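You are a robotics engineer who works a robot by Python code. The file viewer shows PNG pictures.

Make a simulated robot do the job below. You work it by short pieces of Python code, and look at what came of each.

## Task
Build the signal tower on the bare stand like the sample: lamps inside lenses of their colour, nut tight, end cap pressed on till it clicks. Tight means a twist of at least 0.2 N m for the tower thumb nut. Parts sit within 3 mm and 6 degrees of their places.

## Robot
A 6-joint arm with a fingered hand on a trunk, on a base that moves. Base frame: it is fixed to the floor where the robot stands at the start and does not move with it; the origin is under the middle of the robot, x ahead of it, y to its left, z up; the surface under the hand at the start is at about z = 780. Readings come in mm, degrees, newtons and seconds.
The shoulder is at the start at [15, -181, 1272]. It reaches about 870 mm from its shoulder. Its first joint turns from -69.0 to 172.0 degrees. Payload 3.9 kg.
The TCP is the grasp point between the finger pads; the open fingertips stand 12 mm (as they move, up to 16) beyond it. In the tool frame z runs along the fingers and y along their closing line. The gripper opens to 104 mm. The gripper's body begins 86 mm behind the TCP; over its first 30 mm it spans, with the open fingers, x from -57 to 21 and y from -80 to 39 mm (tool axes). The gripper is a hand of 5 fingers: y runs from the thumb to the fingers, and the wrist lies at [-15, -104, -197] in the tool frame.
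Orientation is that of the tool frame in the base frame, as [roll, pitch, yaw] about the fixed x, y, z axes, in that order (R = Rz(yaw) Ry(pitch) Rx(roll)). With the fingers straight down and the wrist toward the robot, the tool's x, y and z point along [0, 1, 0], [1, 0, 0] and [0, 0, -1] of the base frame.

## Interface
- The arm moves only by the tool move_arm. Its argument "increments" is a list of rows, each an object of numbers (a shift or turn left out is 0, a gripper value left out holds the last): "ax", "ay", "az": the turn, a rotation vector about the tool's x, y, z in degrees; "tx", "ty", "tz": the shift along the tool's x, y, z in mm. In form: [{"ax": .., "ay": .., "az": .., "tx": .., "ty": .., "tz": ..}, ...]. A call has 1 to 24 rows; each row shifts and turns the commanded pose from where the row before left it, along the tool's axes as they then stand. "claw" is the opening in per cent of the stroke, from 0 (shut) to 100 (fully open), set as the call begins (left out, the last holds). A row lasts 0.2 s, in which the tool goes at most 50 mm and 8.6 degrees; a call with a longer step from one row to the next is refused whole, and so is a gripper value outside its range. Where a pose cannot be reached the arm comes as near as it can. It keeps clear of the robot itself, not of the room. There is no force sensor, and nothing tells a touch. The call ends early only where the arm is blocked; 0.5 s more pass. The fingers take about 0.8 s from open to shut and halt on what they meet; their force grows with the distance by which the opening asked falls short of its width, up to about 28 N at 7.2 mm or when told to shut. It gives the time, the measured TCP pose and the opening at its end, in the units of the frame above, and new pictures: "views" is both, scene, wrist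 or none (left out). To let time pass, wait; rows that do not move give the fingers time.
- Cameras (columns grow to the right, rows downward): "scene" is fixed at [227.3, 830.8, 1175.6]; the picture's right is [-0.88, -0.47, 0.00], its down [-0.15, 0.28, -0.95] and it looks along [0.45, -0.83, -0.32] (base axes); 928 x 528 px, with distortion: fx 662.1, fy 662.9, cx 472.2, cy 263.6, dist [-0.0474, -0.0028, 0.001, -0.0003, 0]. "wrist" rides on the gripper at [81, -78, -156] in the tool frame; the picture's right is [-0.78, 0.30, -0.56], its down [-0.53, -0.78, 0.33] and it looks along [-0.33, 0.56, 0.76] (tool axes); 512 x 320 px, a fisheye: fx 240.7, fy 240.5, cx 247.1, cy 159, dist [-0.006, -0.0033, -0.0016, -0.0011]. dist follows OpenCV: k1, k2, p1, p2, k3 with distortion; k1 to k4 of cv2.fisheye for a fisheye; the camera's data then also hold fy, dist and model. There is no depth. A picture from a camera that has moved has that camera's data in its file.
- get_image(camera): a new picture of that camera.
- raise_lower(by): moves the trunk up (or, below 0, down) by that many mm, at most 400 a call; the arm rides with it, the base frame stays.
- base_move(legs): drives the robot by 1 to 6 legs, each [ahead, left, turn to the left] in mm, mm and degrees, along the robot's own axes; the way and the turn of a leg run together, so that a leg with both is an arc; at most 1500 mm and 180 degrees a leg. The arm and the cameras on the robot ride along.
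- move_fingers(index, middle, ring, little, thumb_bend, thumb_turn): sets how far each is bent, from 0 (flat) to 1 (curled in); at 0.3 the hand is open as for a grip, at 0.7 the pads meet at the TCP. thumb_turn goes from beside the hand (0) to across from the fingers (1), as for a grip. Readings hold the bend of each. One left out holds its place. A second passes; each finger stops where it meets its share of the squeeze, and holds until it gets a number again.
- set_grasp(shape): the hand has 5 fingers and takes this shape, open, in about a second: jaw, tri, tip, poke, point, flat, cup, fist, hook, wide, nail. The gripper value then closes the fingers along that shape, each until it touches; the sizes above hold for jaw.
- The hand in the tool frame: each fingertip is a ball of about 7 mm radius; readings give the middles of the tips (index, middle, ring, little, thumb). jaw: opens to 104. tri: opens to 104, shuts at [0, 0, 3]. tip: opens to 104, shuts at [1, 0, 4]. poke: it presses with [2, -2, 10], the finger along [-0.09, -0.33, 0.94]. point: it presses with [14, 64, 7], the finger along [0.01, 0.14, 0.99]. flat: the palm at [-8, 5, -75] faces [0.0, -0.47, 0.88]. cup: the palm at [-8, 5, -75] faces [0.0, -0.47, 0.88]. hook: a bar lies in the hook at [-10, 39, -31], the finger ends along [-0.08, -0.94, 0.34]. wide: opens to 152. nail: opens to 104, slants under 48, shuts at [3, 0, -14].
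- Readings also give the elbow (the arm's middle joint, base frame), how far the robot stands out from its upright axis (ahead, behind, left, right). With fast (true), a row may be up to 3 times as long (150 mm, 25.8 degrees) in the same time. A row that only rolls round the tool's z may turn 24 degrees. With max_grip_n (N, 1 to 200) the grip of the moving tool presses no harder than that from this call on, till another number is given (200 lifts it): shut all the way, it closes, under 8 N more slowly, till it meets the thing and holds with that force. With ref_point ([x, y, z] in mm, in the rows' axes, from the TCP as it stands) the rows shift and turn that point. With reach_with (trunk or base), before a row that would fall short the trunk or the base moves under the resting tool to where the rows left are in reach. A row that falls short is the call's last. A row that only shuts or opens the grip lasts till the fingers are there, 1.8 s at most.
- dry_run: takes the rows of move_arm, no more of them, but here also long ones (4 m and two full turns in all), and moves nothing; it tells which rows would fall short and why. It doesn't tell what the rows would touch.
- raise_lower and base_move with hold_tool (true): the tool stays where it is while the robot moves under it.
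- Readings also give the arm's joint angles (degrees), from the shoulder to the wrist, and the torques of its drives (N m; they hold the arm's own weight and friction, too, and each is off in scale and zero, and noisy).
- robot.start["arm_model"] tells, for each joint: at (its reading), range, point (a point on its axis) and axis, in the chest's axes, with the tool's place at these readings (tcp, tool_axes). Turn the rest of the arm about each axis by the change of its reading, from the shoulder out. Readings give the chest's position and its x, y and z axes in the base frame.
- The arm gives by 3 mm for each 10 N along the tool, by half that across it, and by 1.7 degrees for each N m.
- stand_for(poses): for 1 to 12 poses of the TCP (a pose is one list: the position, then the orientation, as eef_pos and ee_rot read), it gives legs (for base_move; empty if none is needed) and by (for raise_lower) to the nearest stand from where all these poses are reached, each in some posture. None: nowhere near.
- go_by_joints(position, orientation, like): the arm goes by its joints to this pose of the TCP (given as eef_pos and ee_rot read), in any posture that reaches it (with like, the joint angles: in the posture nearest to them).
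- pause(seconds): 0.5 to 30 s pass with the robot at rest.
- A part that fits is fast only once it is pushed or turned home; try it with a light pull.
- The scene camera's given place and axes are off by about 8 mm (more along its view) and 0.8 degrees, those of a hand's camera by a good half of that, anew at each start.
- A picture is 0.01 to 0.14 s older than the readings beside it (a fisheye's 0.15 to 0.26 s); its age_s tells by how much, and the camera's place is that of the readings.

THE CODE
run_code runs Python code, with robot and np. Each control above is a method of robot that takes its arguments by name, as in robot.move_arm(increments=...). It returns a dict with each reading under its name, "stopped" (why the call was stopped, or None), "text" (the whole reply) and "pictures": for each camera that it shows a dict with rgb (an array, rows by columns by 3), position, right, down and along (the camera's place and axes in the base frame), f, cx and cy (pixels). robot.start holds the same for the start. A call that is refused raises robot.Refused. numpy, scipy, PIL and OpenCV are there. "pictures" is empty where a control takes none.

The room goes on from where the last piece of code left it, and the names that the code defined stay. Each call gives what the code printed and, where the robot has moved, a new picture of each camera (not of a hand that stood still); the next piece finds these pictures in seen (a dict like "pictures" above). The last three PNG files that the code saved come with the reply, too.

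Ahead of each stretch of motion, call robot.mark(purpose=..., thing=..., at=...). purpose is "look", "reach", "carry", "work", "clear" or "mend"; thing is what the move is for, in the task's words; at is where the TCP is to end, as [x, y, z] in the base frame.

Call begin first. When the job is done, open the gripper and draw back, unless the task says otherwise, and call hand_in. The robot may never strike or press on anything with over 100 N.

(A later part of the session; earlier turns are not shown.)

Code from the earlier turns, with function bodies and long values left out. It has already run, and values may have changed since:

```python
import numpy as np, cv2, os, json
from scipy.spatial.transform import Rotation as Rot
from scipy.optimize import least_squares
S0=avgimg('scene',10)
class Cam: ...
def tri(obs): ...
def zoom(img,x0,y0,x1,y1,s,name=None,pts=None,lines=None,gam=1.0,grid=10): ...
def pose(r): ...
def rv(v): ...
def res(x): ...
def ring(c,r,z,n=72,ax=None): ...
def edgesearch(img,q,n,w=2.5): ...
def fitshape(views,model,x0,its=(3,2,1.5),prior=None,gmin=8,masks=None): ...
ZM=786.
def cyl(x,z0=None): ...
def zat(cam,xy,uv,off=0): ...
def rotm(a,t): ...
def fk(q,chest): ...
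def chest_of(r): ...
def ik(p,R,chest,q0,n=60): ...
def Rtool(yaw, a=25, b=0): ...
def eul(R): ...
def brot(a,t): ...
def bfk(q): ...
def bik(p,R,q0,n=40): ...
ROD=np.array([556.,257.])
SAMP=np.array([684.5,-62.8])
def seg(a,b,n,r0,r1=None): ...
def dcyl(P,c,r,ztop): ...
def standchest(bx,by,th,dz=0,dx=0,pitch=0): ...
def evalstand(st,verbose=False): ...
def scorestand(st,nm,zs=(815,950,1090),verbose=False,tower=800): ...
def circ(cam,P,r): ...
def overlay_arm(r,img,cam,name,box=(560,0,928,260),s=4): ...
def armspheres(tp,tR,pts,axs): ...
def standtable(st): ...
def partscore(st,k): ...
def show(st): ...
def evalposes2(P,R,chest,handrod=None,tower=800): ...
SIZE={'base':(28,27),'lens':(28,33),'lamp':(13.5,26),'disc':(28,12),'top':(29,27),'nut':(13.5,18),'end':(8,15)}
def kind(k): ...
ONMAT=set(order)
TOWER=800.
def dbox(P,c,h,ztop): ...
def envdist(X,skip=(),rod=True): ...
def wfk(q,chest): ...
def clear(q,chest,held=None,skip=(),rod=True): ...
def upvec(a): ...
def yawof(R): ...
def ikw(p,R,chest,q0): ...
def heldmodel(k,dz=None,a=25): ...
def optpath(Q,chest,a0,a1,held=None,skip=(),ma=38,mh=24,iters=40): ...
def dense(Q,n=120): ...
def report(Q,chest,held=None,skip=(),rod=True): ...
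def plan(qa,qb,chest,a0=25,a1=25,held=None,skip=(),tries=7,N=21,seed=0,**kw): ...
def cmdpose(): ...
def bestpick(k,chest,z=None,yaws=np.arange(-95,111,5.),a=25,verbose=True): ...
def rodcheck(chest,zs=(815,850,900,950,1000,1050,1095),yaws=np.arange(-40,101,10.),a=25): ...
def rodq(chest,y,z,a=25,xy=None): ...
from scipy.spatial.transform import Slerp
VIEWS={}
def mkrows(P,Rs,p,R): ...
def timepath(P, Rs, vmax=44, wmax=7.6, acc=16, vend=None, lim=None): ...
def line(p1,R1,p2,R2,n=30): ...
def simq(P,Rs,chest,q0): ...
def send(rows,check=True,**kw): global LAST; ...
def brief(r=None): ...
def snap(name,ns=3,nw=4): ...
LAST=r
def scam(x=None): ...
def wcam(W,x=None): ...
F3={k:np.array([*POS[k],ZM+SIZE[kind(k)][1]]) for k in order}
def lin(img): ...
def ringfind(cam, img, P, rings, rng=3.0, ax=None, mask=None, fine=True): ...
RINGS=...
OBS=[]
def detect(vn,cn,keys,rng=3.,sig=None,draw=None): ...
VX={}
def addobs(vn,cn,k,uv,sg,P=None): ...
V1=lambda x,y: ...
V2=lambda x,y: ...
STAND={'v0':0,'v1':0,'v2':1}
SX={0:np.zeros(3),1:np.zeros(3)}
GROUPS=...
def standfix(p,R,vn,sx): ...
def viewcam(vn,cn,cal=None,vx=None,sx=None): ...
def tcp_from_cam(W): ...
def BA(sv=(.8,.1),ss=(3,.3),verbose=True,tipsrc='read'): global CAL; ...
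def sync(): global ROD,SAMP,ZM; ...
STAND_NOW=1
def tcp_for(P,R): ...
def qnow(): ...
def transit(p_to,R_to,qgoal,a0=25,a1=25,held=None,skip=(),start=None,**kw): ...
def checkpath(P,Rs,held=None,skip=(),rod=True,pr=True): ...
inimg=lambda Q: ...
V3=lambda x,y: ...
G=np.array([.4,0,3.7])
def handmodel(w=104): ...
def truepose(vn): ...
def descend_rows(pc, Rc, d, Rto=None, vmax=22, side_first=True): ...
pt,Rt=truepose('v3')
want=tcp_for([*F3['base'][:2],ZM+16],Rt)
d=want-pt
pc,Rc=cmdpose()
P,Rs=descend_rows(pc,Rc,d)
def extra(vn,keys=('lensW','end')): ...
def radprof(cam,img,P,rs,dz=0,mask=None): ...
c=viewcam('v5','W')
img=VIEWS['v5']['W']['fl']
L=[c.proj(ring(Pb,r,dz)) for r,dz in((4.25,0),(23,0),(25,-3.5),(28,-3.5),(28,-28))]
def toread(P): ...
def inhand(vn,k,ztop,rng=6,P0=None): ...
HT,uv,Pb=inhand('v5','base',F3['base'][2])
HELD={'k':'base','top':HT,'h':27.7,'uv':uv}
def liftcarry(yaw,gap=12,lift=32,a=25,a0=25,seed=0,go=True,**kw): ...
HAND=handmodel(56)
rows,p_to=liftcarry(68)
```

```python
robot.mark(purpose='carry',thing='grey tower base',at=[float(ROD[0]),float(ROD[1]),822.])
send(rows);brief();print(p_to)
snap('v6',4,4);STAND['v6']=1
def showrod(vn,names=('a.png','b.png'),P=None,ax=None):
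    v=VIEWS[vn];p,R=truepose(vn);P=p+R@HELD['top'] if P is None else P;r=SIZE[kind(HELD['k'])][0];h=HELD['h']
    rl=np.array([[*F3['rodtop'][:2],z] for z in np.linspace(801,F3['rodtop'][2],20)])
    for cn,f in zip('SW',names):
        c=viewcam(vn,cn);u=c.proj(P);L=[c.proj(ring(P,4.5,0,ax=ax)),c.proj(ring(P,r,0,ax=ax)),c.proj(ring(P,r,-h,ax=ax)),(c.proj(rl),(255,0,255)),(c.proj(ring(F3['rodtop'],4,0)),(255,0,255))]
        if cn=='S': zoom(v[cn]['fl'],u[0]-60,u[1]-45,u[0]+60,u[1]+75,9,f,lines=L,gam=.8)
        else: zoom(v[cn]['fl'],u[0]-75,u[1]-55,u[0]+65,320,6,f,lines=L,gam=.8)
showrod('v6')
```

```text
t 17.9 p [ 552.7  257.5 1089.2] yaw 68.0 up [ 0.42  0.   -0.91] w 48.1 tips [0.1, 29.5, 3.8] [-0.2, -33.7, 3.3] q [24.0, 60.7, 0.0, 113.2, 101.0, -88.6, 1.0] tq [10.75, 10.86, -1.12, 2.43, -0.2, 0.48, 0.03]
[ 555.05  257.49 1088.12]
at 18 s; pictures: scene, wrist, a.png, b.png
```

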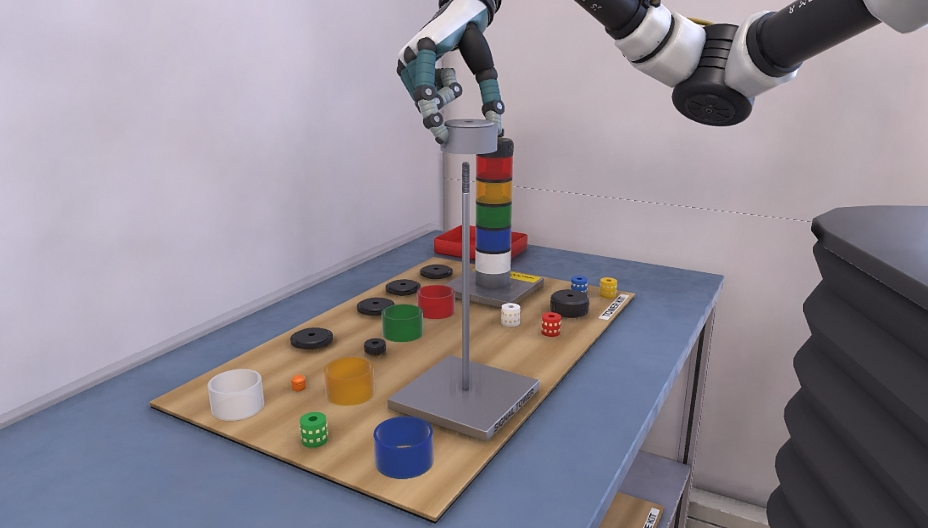

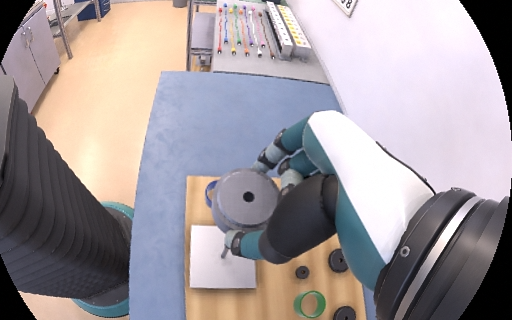

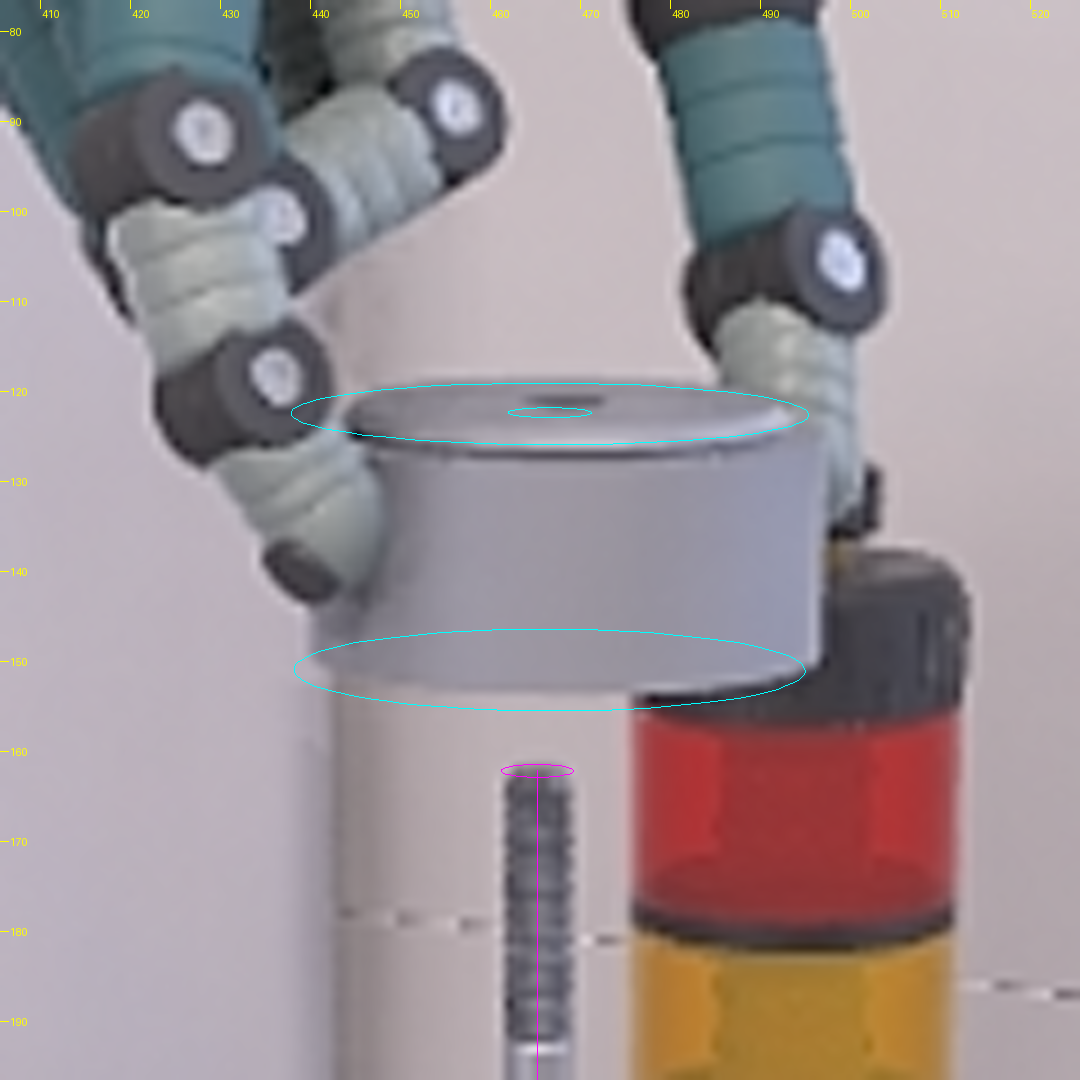

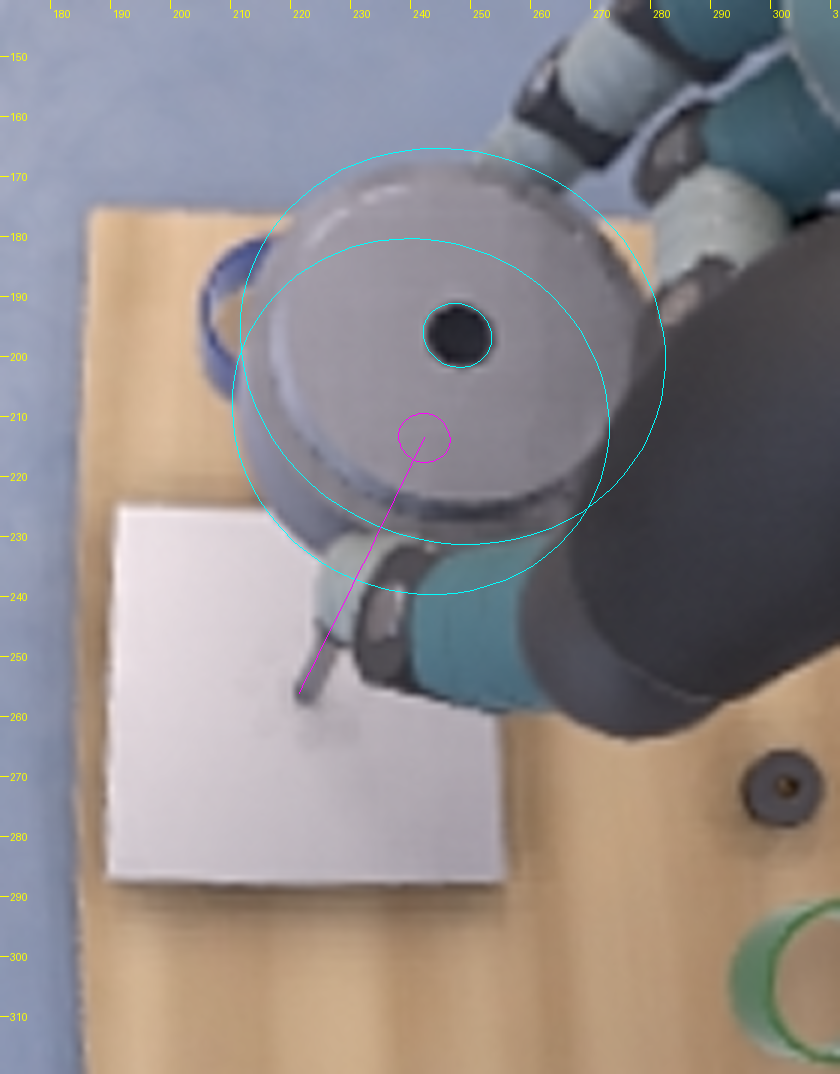

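```python
def cornerfind(cam,img,P,dirs,L=(4,30),w=2.5):
    # P: corner; dirs: two 3D unit vectors along its edges
    ls=[]
    for d in dirs:
        t=np.linspace(L[0],L[1],30);uv=cam.proj(P+np.outer(t,d));tg=np.gradient(uv,axis=0);n=np.stack([tg[:,1],-tg[:,0]],1);n/=np.linalg.norm(n,axis=1)[:,None]
        E,g,ok=edgesearch(img,uv,n,w);off=((E-uv)*n).sum(1)[ok];ls.append((n[0],np.median(off),np.median(np.abs(off-np.median(off)))))
    d=np.linalg.solve(np.array([l[0] for l in ls]),np.array([l[1] for l in ls]));return cam.proj(P)+d,[round(l[2],2) for l in ls]
e1=(F3['stc1']-F3['stc4']);e1[2]=0;e1/=np.linalg.norm(e1);e2=np.array([-e1[1],e1[0],0])
ctr=F3['rodfoot'].copy();hs=62
for k,(a,b) in {'stc1':(1,-1),'stc2':(1,1),'stc3':(-1,1),'stc4':(-1,-1)}.items():
    if k not in F3:F3[k]=ctr+hs*(a*e1+b*e2)
CD={'stc1':(-e1,e2),'stc2':(-e1,-e2),'stc3':(e1,-e2),'stc4':(e1,e2)}
m1=F3['matBR']-F3['matFR'];m1[2]=0;m1/=np.linalg.norm(m1);m2=np.array([-m1[1],m1[0],0])
F3['matFL']=F3['matFR']+m2*602;F3['matBL']=F3['matBR']+m2*602
CD.update({'matFR':(m1,m2),'matBR':(-m1,m2),'matFL':(m1,-m2),'matBL':(-m1,-m2)})
GROUPS[3]=['matBL','matFR','matBR','matFL'];GROUPS[4]=['stc1','stc2','stc3','stc4','rodfoot']
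def corners(vn,cn,keys,sg=.35,w=2.5):
    c=viewcam(vn,cn);img=VIEWS[vn][cn]['fl']
    for k in keys:
        uv,q=cornerfind(c,img,F3[k],CD[k],w=w);print(vn,cn,k,uv,uv-c.proj(F3[k]),q);addobs(vn,cn,k,uv,sg)
corners('v6','W',['stc1','stc3','stc4','matFL','matBL']);corners('v2','W',['stc1','matBL']);corners('v3','W',['matBL']);corners('v5','W',['matBL'])
corners('v1','W',['stc1','stc4','matFR','matBR']);corners('v0','W',['stc1','matFR','matBR'])
addobs('v0','S','stc2',(387.2,399),.6);addobs('v0','S','stc3',(486.2,431.5),.6)
detect('v6','W',['nut','disc1','disc2'],3.)
c=viewcam('v6','W');uv,sc=ringfind(c,VIEWS['v6']['W']['fl'],F3['lensG'],RINGS['lens'],3,mask=inimg);print(uv-c.proj(F3['lensG']));addobs('v6','W','lensG',uv,.35)
addobs('v6','W','rodfoot',(173+(305+.5)/6-.5,141+(692+.5)/6-.5),.5)
zoom(VIEWS['v6']['W']['fl'],170,160,380,320,6.5,'a.png',pts=[o[3] for o in OBS if o[:2]==('v6','W')])
p,R=truepose('v6');P=p+R@HELD['top']
for cn in 'SW':
    c=viewcam('v6',cn);uv,sc=ringfind(c,VIEWS['v6'][cn]['fl'],P,[(4.5,0,1)],3);print(cn,uv,uv-c.proj(P));addobs('v6',cn,'h6',uv,.2,P)
BA(tipsrc='cam',sv=(1.,.1));print(F3['h6']-F3['rodtop'])
```

```text
v6 W stc1 [255.57 287.19] [0.95 0.06] [np.float64(0.1), np.float64(0.15)]
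v6 W stc3 [191.   224.84] [0.96 0.75] [np.float64(0.1), np.float64(0.2)]
v6 W stc4 [189.29 286.8 ] [ 1.25 -0.04] [np.float64(0.1), np.float64(0.05)]
v6 W matFL [186.59 175.25] [0.96 0.73] [np.float64(0.1), np.float64(0.15)]
v6 W matBL [339.03 174.83] [ 0.86 -2.2 ] [np.float64(0.1), np.float64(0.5)]
v2 W stc1 [305.71 274.43] [-0.19 -0.12] [np.float64(0.1), np.float64(0.1)]
v2 W matBL [209.96 159.93] [ 0.68 -0.28] [np.float64(0.1), np.float64(0.2)]
v3 W matBL [115.03 231.27] [ 0.86 -1.21] [np.float64(0.1), np.float64(0.1)]
v5 W matBL [101.88 209.28] [ 1.31 -1.6 ] [np.float64(0.1), np.float64(0.1)]
v1 W stc1 [ 36.09 263.08] [ 0.02 -0.3 ] [np.float64(0.15), np.float64(0.0)]
v1 W stc4 [ 45.1  316.61] [-0.07 -0.3 ] [np.float64(0.1), np.float64(0.0)]
v1 W matFR [198.03 294.29] [-0.18  0.37] [np.float64(0.1), np.float64(0.2)]
v1 W matBR [154.87 141.63] [ 0.13 -0.13] [np.float64(0.15), np.float64(0.1)]
v0 W stc1 [26.66 55.73] [0.15 0.  ] [np.float64(0.0), np.float64(0.0)]
v0 W matFR [110.74 206.6 ] [-0.12  0.52] [np.float64(0.15), np.float64(0.1)]
v0 W matBR [199.36  75.12] [ 0.14 -0.02] [np.float64(0.1), np.float64(0.0)]
v6 W nut [302.56 271.55] [ 0.35 -0.35] 10.8
v6 W disc1 [340.84 259.59] [ 0.7 -0.4] 15.0
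v6 W disc2 [345.97 318.17] [0.8  0.05] 14.1
[ 0.45 -0.2 ]
S [468.27 121.06] [ 1.6  -1.35]
W [248.22 196.49] [0.35 0.05]
cost 28.8 n 288 141 CAL {'S': array([11.62, -0.49, -4.18, -0.17,  0.2 ,  0.22]), 'W': array([-0.99,  2.98, -2.13, -0.06, -0.24,  0.09])} sd {'S': array([3.65, 3.21, 1.38, 0.06, 0.08, 0.19]), 'W': array([0.51, 0.61, 0.8 , 0.11, 0.11, 0.15])} SX {0: array([0., 0., 0.]), 1: array([ 2.83,  2.19, -0.09])}
v0 [-0.14 -0.13  0.25  0.06 -0.08 -0.03]
v1 [-0.24 -0.05 -0.72 -0.06  0.11  0.23]
v2 [0.64 0.12 0.42 0.   0.   0.05]
v3 [ 0.83 -0.07  0.53 -0.03 -0.04  0.  ]
v5 [-0.53  0.22 -0.2   0.04  0.02 -0.04]
v6 [-0.54 -0.06 -0.24 -0.01  0.07 -0.03]
outliers [(('v1', 'W', 'sampend'), [-0.4, -0.9]), (('v6', 'W', 'matBL'), [0.1, 2.3]), (('v6', 'W', 'rodfoot'), [-1.0, 0.1]), (('v0', 'S', 'tip0'), [-0.8, -0.3]), (('v0', 'W', 'tip4'), [-1.8, -0.3]), (('v0', 'W', 'tip0'), [0.8, 0.4]), (('v0', 'W', 'tip2'), [0.1, 1.3]), (('v2', 'W', 'tip4'), [1.0, 0.4]), (('v3', 'S', 'tip4'), [-0.3, 1.1])]
base [816.23 316.77 815.24] [2.27 2.13 0.99]
disc1 [808.46 226.18 799.07] [2.07 1.9  1.  ]
disc2 [800.2   94.08 799.07] [1.77 1.67 0.99]
disc3 [809.48   8.21 799.08] [1.68 1.68 1.  ]
disc4 [802.29 -82.11 799.12] [1.58 1.51 1.  ]
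end [737.24 328.6  802.48] [2.23 2.06 1.1 ]
h6 [ 553.06  257.7  1095.91] [1.91 1.82 0.73]
lampB [ 557.74 -116.26  813.28] [1.18 1.09 0.91]
lampG [650.79 401.45 813.25] [2.4  2.09 0.9 ]
lampR [540.15  43.82 813.25] [1.4  1.32 0.9 ]
lampW [603.37  40.23 813.25] [1.44 1.34 0.9 ]
lampY [ 514.29 -132.13  813.26] [1.15 1.05 0.91]
lensB [552.51 385.7  820.29] [2.28 2.06 0.91]
lensG [717.63 144.27 820.27] [1.79 1.67 0.91]
lensR [717.72  56.75 820.28] [1.62 1.54 0.91]
lensW [767.76 393.73 820.31] [2.42 2.24 0.91]
lensY [678.75 308.73 820.29] [2.23 2.08 0.92]
matBL [863.68 436.33 787.49] [2.66 2.54 1.09]
matBR [ 858.48 -164.66  787.47] [1.9  1.67 1.09]
matFL [484.25 438.35 787.48] [2.57 2.29 1.09]
matFR [ 478.18 -161.59  787.48] [1.2  1.12 1.07]
nut [712.88 213.55 803.9 ] [1.93 1.76 0.99]
rodfoot [556.38 257.68 801.49] [1.94 1.77 1.  ]
rodtop [ 556.31  257.66 1055.31] [1.94 1.78 0.81]
sampend [ 683.71  -62.1  1061.53] [1.62 1.73 1.06]
stc1 [615.01 193.37 801.45] [1.81 1.67 0.99]
stc2 [619.39 318.04 801.45] [2.37 2.21 1.  ]
stc3 [496.96 320.97 801.43] [2.14 1.96 1.  ]
stc4 [491.77 198.33 801.46] [1.8  1.68 0.99]
top [544.11 -38.33 814.28] [1.27 1.17 0.96]
[-3.25  0.03 40.6 ]
at 18 s; pictures: a.png
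```

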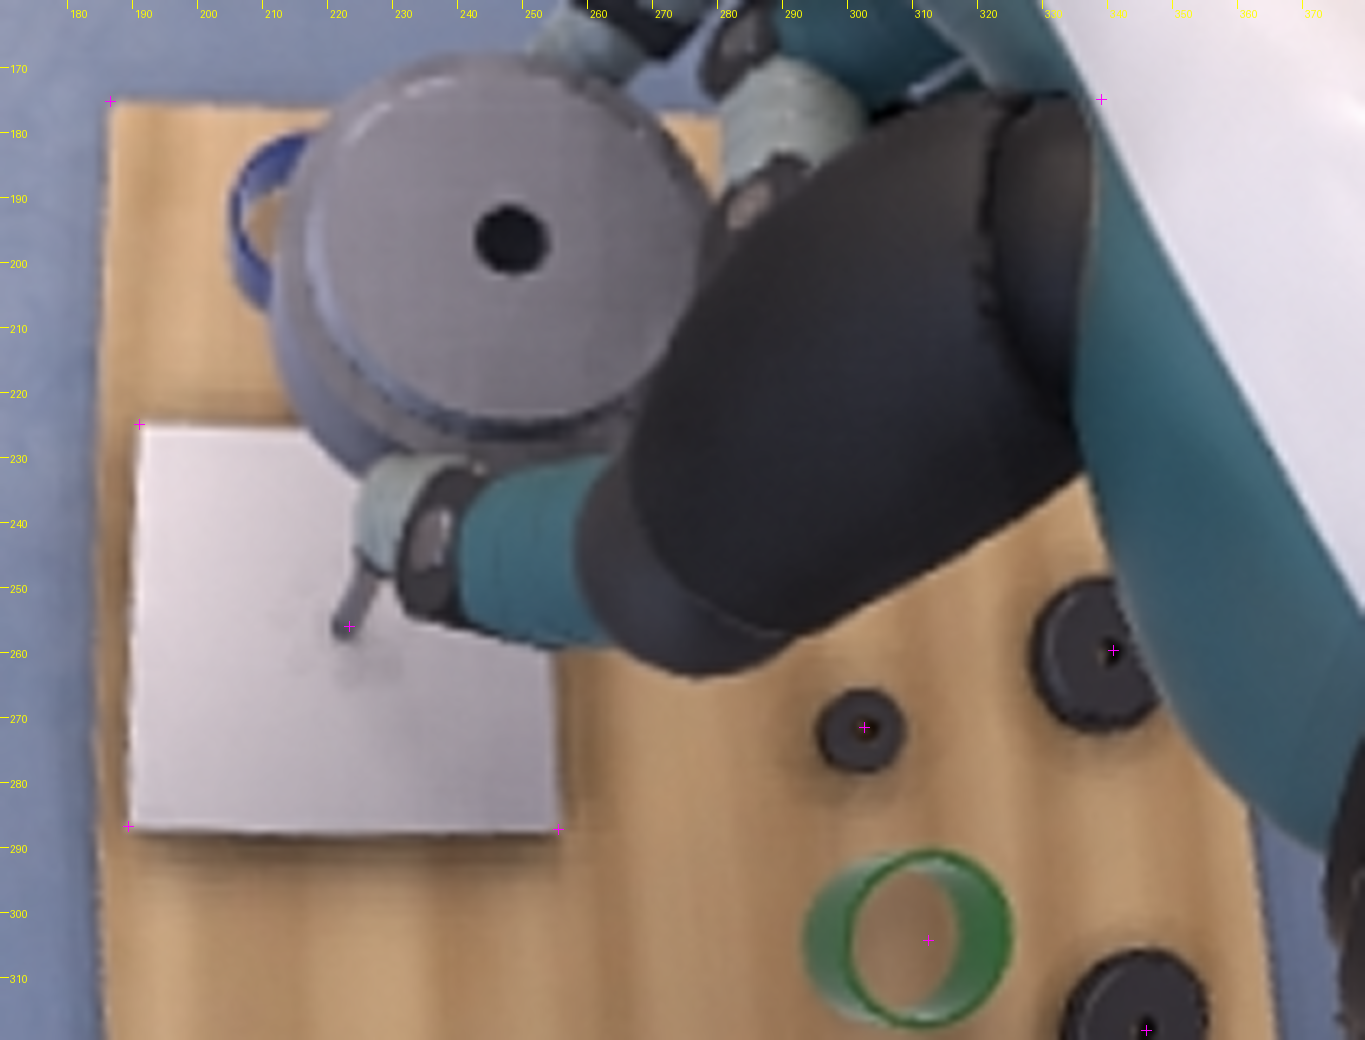

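```python
OBS[:]=[o for o in OBS if o[:3]!=('v6','W','matBL')];addobs('v6','W','rodfoot',(222.4,256),.5)
BA(tipsrc='cam',sv=(1.,.1),verbose=False);off=F3['h6']-F3['rodtop'];print(off)
def nudge(d,vmax=8,still=1,Rto=None,**kw):
    pc,Rc=cmdpose();P,Rs=descend_rows(pc,Rc,np.array(d,float),Rto,vmax=vmax);send(mkrows(P,Rs,pc,Rc)+[{}]*still,**kw);return pc+d
def viewfit(vn,feats,cornerkeys=(),sv=(1.,.1),pr=True):
    # pose of one wrist view from fixed features (the rest of the fit stays)
    img=VIEWS[vn]['W']['fl'];VX[vn]=np.zeros(6);c=viewcam(vn,'W');ob=[]
    for k in feats:
        uv,sc=ringfind(c,img,F3[k],RINGS[kind(k)],3,mask=inimg);ob.append((k,uv,.3))
    for k in cornerkeys:
        uv,q=cornerfind(c,img,F3[k],CD[k]);ob.append((k,uv,.35))
    def res(x): 
        c=viewcam(vn,'W',vx=x);return np.r_[x[:3]/sv[0],x[3:]/sv[1],np.concatenate([(c.proj(F3[k])-uv)/s for k,uv,s in ob])]
    so=least_squares(res,np.zeros(6),loss='soft_l1');VX[vn]=so.x;c=viewcam(vn,'W')
    if pr:print(vn,'VX',so.x,[(k,(uv-c.proj(F3[k])).round(1).tolist()) for k,uv,s in ob])
    return ob
def holepos(vn,P=None,sr=None,rng=3,pr=True):
    k=kind(HELD['k']);p,R=truepose(vn);P=p+R@HELD['top'] if P is None else P;ob=[]
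    for cn in 'SW':
        c=viewcam(vn,cn);rings=(sr if (cn=='S' and sr) else (RINGS[k] if k!='lens' else RINGS[k][:2]))
        uv,sc=ringfind(c,VIEWS[vn][cn]['fl'],P,rings,rng);ob.append((c,uv))
    Q,e=tri(ob)
    if pr:print(vn,'hole-rod',Q-F3['rodtop'],'gap %.1f'%(Q[2]-F3['rodtop'][2]-HELD['h']),'res',e,'uv',ob[0][1],ob[1][1],'tool',R.T@(Q-p))
    return Q
p,R=truepose('v6');HELD['top']=R.T@(F3['h6']-p);print(HELD)
cm=nudge([-off[0],-off[1],-9.8]);brief();print(cm)
snap('v7',4,4);STAND['v7']=1
FEAT=(['nut','disc1','disc2','lensG'],['stc1','stc3','stc4','matFL'])
viewfit('v7',*FEAT);Q7=holepos('v7');showrod('v7',P=Q7)
```

```text
cost 21.2 n 286 141 CAL {'S': array([11.47, -1.38, -4.29, -0.16,  0.18,  0.23]), 'W': array([-1.02,  3.22, -1.95, -0.01, -0.23,  0.1 ])} sd {'S': array([3.64, 3.21, 1.39, 0.06, 0.08, 0.19]), 'W': array([0.51, 0.61, 0.8 , 0.11, 0.11, 0.15])} SX {0: array([0., 0., 0.]), 1: array([ 2.76,  1.82, -0.11])}
[-3.16 -0.15 40.53]
{'k': 'base', 'top': array([ 4.73, -2.27, -6.89]), 'h': 27.7, 'uv': array([247.87, 196.43])}
t 18.8 p [ 556.3  257.5 1078.3] yaw 68.0 up [ 0.42  0.   -0.91] w 48.1 tips [0.1, 29.5, 3.8] [-0.2, -33.7, 3.3] q [23.3, 59.5, 0.0, 112.3, 99.7, -88.7, -0.2] tq [9.76, 11.49, -1.02, 3.28, -0.03, 0.71, 0.0]
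[ 558.01  257.95 1078.27]
v7 VX [-0.75  0.1   0.01 -0.01  0.05 -0.01] [('nut', [0.8, 0.2]), ('disc1', [0.1, 0.0]), ('disc2', [-0.2, -0.1]), ('lensG', [-0.2, 0.0]), ('stc1', [0.1, -0.1]), ('stc3', [-0.1, -0.1]), ('stc4', [0.3, -0.0]), ('matFL', [-0.3, 0.1])]
v7 hole-rod [ 0.82  0.47 29.64] gap 1.9 res [array([0.05, 0.02]), array([ 0.06, -0.04])] uv [464.29 132.1 ] [248.21 196.5 ] tool [ 4.43 -1.95 -6.39]
at 19 s; pictures: scene, wrist, a.png, b.png
```

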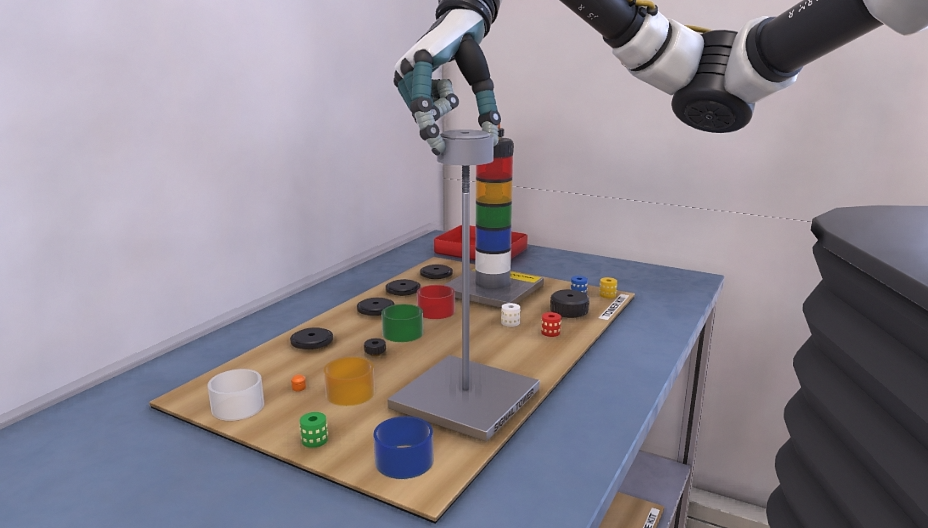

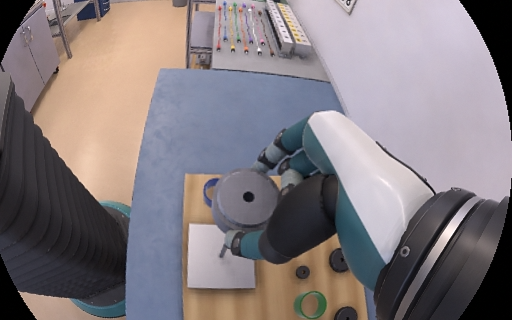

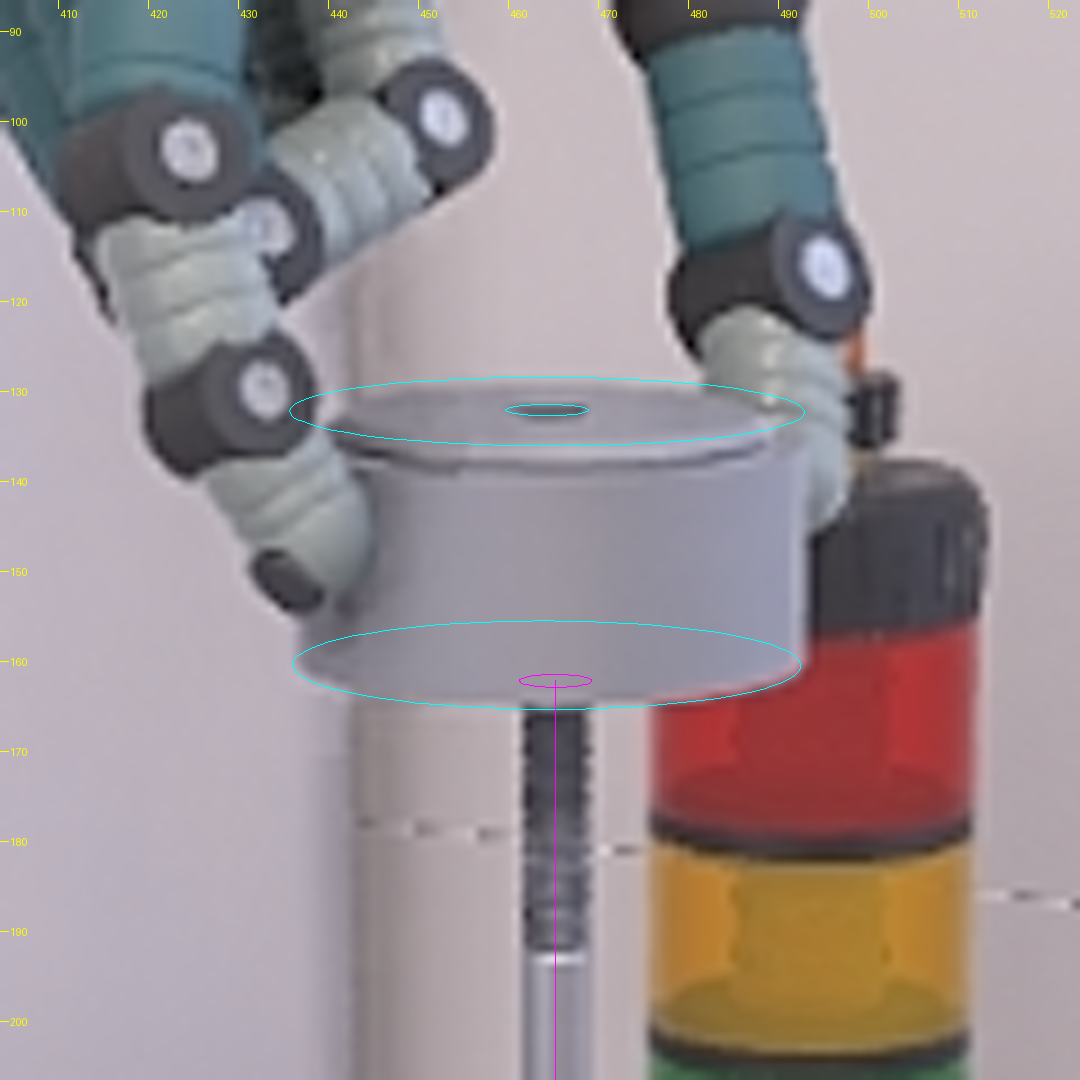

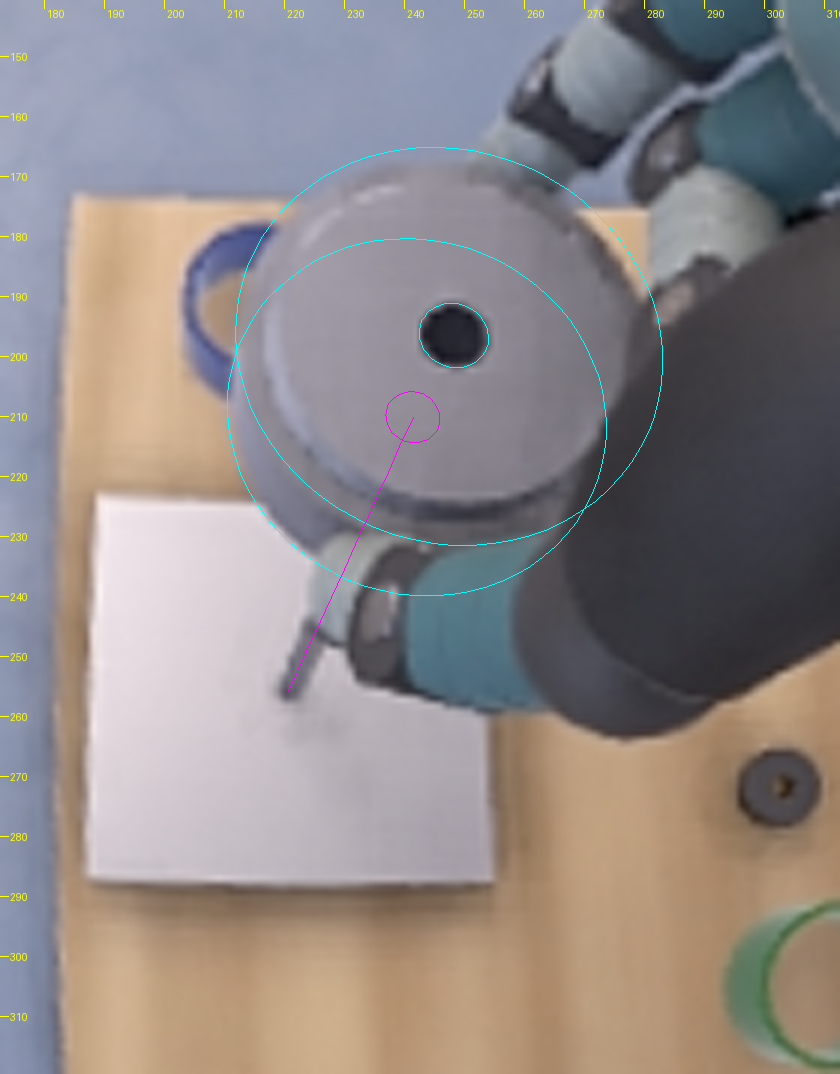

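```python
def moves(ds,**kw):
    pc,Rc=cmdpose();P=pc+np.cumsum(np.array(ds,float),0);send(mkrows(P,[Rc]*len(P),pc,Rc),**kw);return P[-1]
cm=moves([[-.6,-.35,-1],[0,0,-2],[0,0,-2],[0,0,-2.5],[0,0,0]]);brief();print(cm)
snap('v8',4,4);STAND['v8']=1
viewfit('v8',*FEAT);Q8=holepos('v8');showrod('v8',P=Q8)
```

```text
t 20.0 p [ 556.3  259.  1070. ] yaw 68.0 up [ 0.42  0.   -0.91] w 48.1 tips [0.1, 29.5, 3.8] [-0.2, -33.7, 3.3] q [22.5, 59.0, 0.0, 112.3, 98.9, -88.4, -0.7] tq [9.96, 11.76, -0.96, 3.42, -0.09, 0.65, 0.02]
[ 557.45  257.6  1070.62]
Traceback (most recent call last):
  File "code41", line 6, in <module>
    viewfit('v8',*FEAT);Q8=holepos('v8');showrod('v8',P=Q8)
    ~~~~~~~^^^^^^^^^^^^
  File "code40", line 10, in viewfit
    uv,sc=ringfind(c,img,F3[k],RINGS[kind(k)],3,mask=inimg);ob.append((k,uv,.3))
          ~~~~~~~~^^^^^^^^^^^^^^^^^^^^^^^^^^^^^^^^^^^^^^^^^
  File "code29", line 11, in ringfind
    x0,y0=np.floor(Q.min(0)-rng-5).astype(int);x1,y1=np.ceil(Q.max(0)+rng+6).astype(int);x0=max(x0,0);y0=max(y0,0)
                   ~~~~~^^^
ValueError: zero-size array to reduction operation minimum which has no identity
at 20 s; pictures: scene, wrist
```

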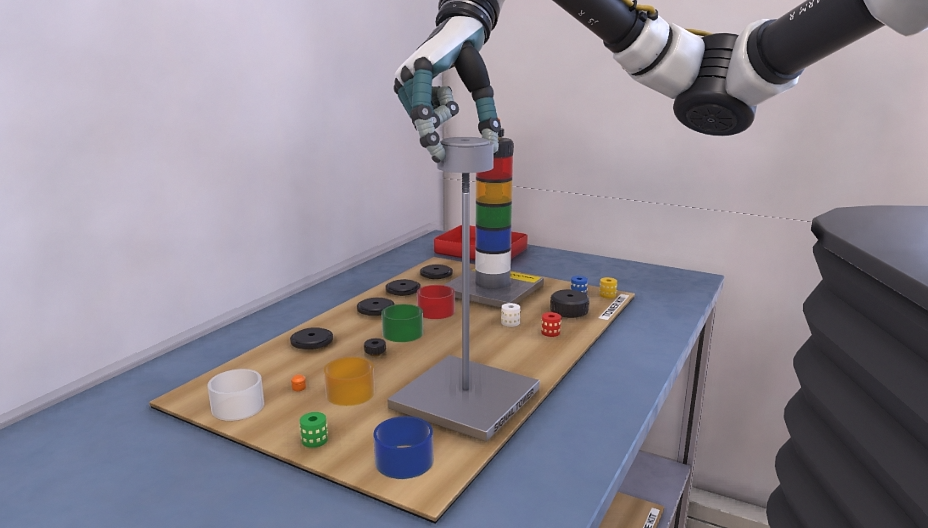

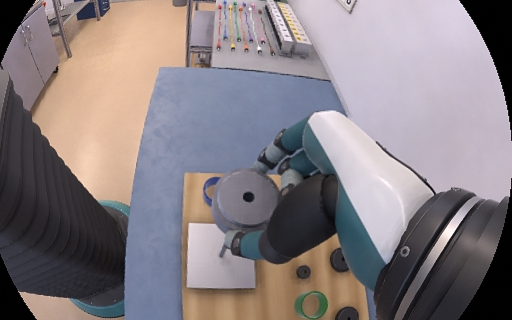

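```python
def visible(c,P,vn,m=4):
    uv=c.proj(P)
    if not(m<uv[0]<511-m and m<uv[1]<319-m) or np.hypot(uv[0]-247,uv[1]-159)>255:return False
    p,R=truepose(vn);S_=p+HAND[:,:3]@R.T;rr=HAND[:,3].copy();k=np.linalg.norm(S_-c.pos,axis=1)>65;S_=S_[k];rr=rr[k]
    wr=p+np.array([[-15,-104,-197.]])@R.T;S_=np.vstack([S_,wr]);rr=np.r_[rr,46]
    if HELD: S_=np.vstack([S_,p+R@HELD['top']-[0,0,HELD['h']/2]]);rr=np.r_[rr,SIZE[kind(HELD['k'])][0]+3]
    for z in np.arange(815,1060,15): S_=np.vstack([S_,[*SAMP,z]]);rr=np.r_[rr,28]
    for z in np.arange(815,TOWER,12): S_=np.vstack([S_,[*ROD,z]]);rr=np.r_[rr,28]
    d=P-c.pos;L=np.linalg.norm(d);d/=L;t=np.clip((S_-c.pos)@d,0,L)
    return bool((np.linalg.norm(S_-c.pos-t[:,None]*d,axis=1)-rr>2).all())
def viewfit(vn,feats=None,cornerkeys=None,sv=(1.,.1),pr=True,add=False):
    img=VIEWS[vn]['W']['fl'];VX[vn]=np.zeros(6);c=viewcam(vn,'W');ob=[]
    if feats is None: feats=[k for k in ONMAT if k!='end']
    if cornerkeys is None: cornerkeys=list(CD)
    for k in feats:
        rr=28 if kind(k)=='lens' else 5
        if all(visible(c,P,vn) for P in ring(F3[k],rr,0,6)[:-1]):
            uv,sc=ringfind(c,img,F3[k],RINGS[kind(k)],3,mask=inimg);ob.append((k,uv,.3))
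    for k in cornerkeys:
        if all(visible(c,F3[k]+d*t,vn) for d in CD[k] for t in(0,15,30)):
            uv,q=cornerfind(c,img,F3[k],CD[k])
            if max(q)<.35:ob.append((k,uv,.4))
    def res(x): 
        c=viewcam(vn,'W',vx=x);return np.concatenate([x[:3]/sv[0],x[3:]/sv[1]]+[(c.proj(F3[k])-uv)/s for k,uv,s in ob])
    so=least_squares(res,np.zeros(6),loss='soft_l1');VX[vn]=so.x;c=viewcam(vn,'W')
    if pr:print(vn,'VX',so.x,' '.join('%s(%.1f,%.1f)'%(k,*(uv-c.proj(F3[k]))) for k,uv,s in ob))
    if add:
        for k,uv,s_ in ob:
            if np.abs(uv-c.proj(F3[k])).max()<1.2:addobs(vn,'W',k,uv,s_)
    return ob
viewfit('v8');Q8=holepos('v8');showrod('v8',P=Q8)
# clearance of the rod from the hand while sliding down
def rodgap(a=25,w=56,x0=None):
    H=handmodel(w);u=upvec(a);c0=HELD['top'] if x0 is None else x0;d=H[:,:3]-c0;t=d@u;return np.round(np.sort((np.linalg.norm(d-np.outer(t,u),axis=1)-H[:,3]-4)[t>0])[:4],1)
print(rodgap())
```

```text
v8 VX [-0.67 -0.96 -0.2  -0.04  0.07 -0.03] nut(0.3,-0.0) stc1(-0.1,-0.1) stc3(-0.1,-0.3) stc4(0.1,-0.1) matFL(-0.2,0.5)
v8 hole-rod [ 2.49  1.17 24.04] gap -3.7 res [array([1.63, 0.64]), array([ 1.9 , -1.17])] uv [460.89 137.2 ] [248.16 196.55] tool [ 4.21 -1.3  -8.19]
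[13.1 17.1 17.8 20.4]
at 20 s; pictures: a.png, b.png
```

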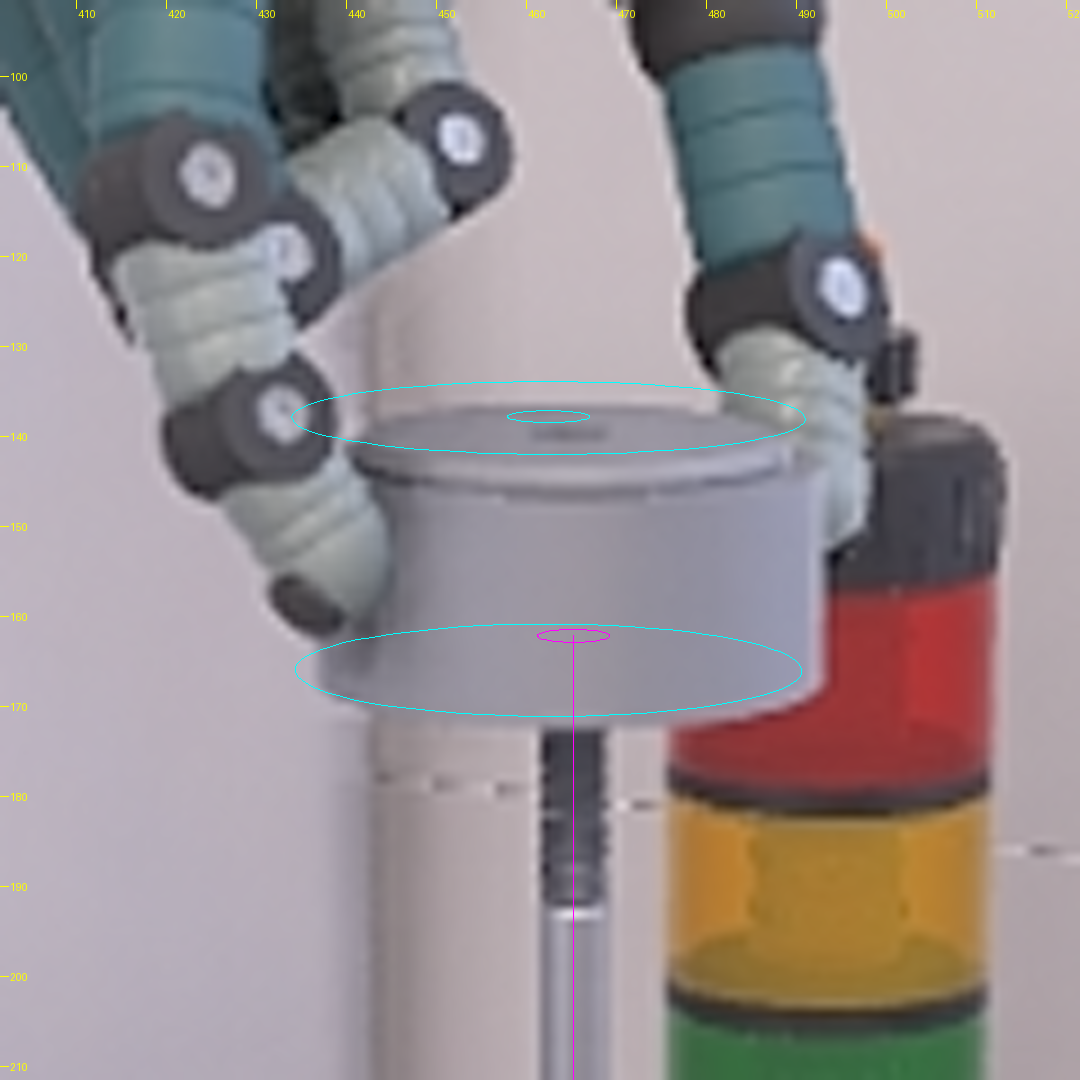

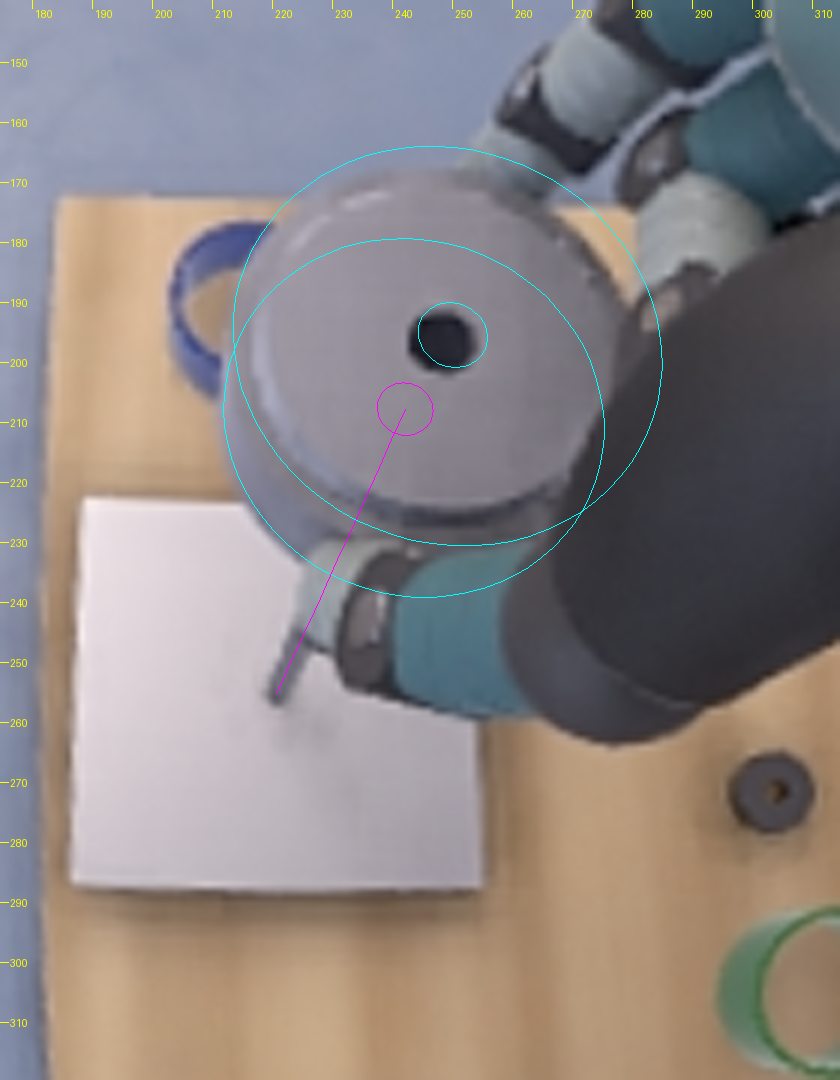

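```python
def slide(d,vmax=18,acc=6,still=1,**kw):
    pc,Rc=cmdpose();P,Rs=timepath(*line(pc,Rc,pc+np.array(d,float),Rc),vmax=vmax,acc=acc);checkpath(P,Rs,rod=False);send(mkrows(P,Rs,pc,Rc)+[{}]*still,**kw);return pc+d
cm=slide([0,0,-90]);brief();print(cm)
snap('v9',4,4);STAND['v9']=1
viewfit('v9');showrod('v9')
def rodline(img,ys=(170,185,210,240,280,320,360,380)):
    out=[]
    for y in ys:
        c=scam();u=np.interp(y,*c.proj(np.array([[*F3['rodtop'][:2],z] for z in np.linspace(1060,795,30)]))[:,::-1].T)
        q=np.array([[u-3.7,y+j] for j in(-2,-1,0,1,2)]+[[u+3.7,y+j] for j in(-2,-1,0,1,2)]);E,g,ok=edgesearch(img,q,np.array([[1.,0]]*10),2)
        out.append(round((np.median(E[:5,0])+np.median(E[5:,0]))/2-u,2))
    return out
print(rodline(S0['fl']),rodline(VIEWS['v9']['S']['fl']))
```

```text
rows 7 ikerr 0.1 {'arm': 83, 'hand': 163, 'own': 214, 'sv': 49, 'jm': 27, 'L': 83, 'turn': 0} max dq [2. 1. 0. 1. 2. 1. 2.]
t 21.9 p [556.6 258.1 979.8] yaw 68.0 up [ 0.42  0.   -0.91] w 48.2 tips [0.1, 29.5, 3.8] [-0.6, -35.1, 3.2] q [13.6, 52.3, 0.0, 108.8, 90.7, -84.6, -9.6] tq [10.86, 10.77, -0.97, 3.95, -0.08, 0.49, 0.02]
[557.45 257.65 980.62]
v9 VX [-0.13 -0.54 -0.13 -0.04  0.    0.02] nut(-0.0,0.1) stc1(0.0,-0.0) stc4(0.0,-0.2) matFL(0.0,-0.1)
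[np.float64(0.05), np.float64(0.15), np.float64(0.2), np.float64(0.15), np.float64(0.4), np.float64(0.05), np.float64(-0.1), np.float64(-0.1)] [np.float64(0.0), np.float64(0.2), np.float64(0.2), np.float64(-1.6), np.float64(0.7), np.float64(-0.15), np.float64(-0.1), np.float64(-0.1)]
at 22 s; pictures: scene, wrist, a.png, b.png
```

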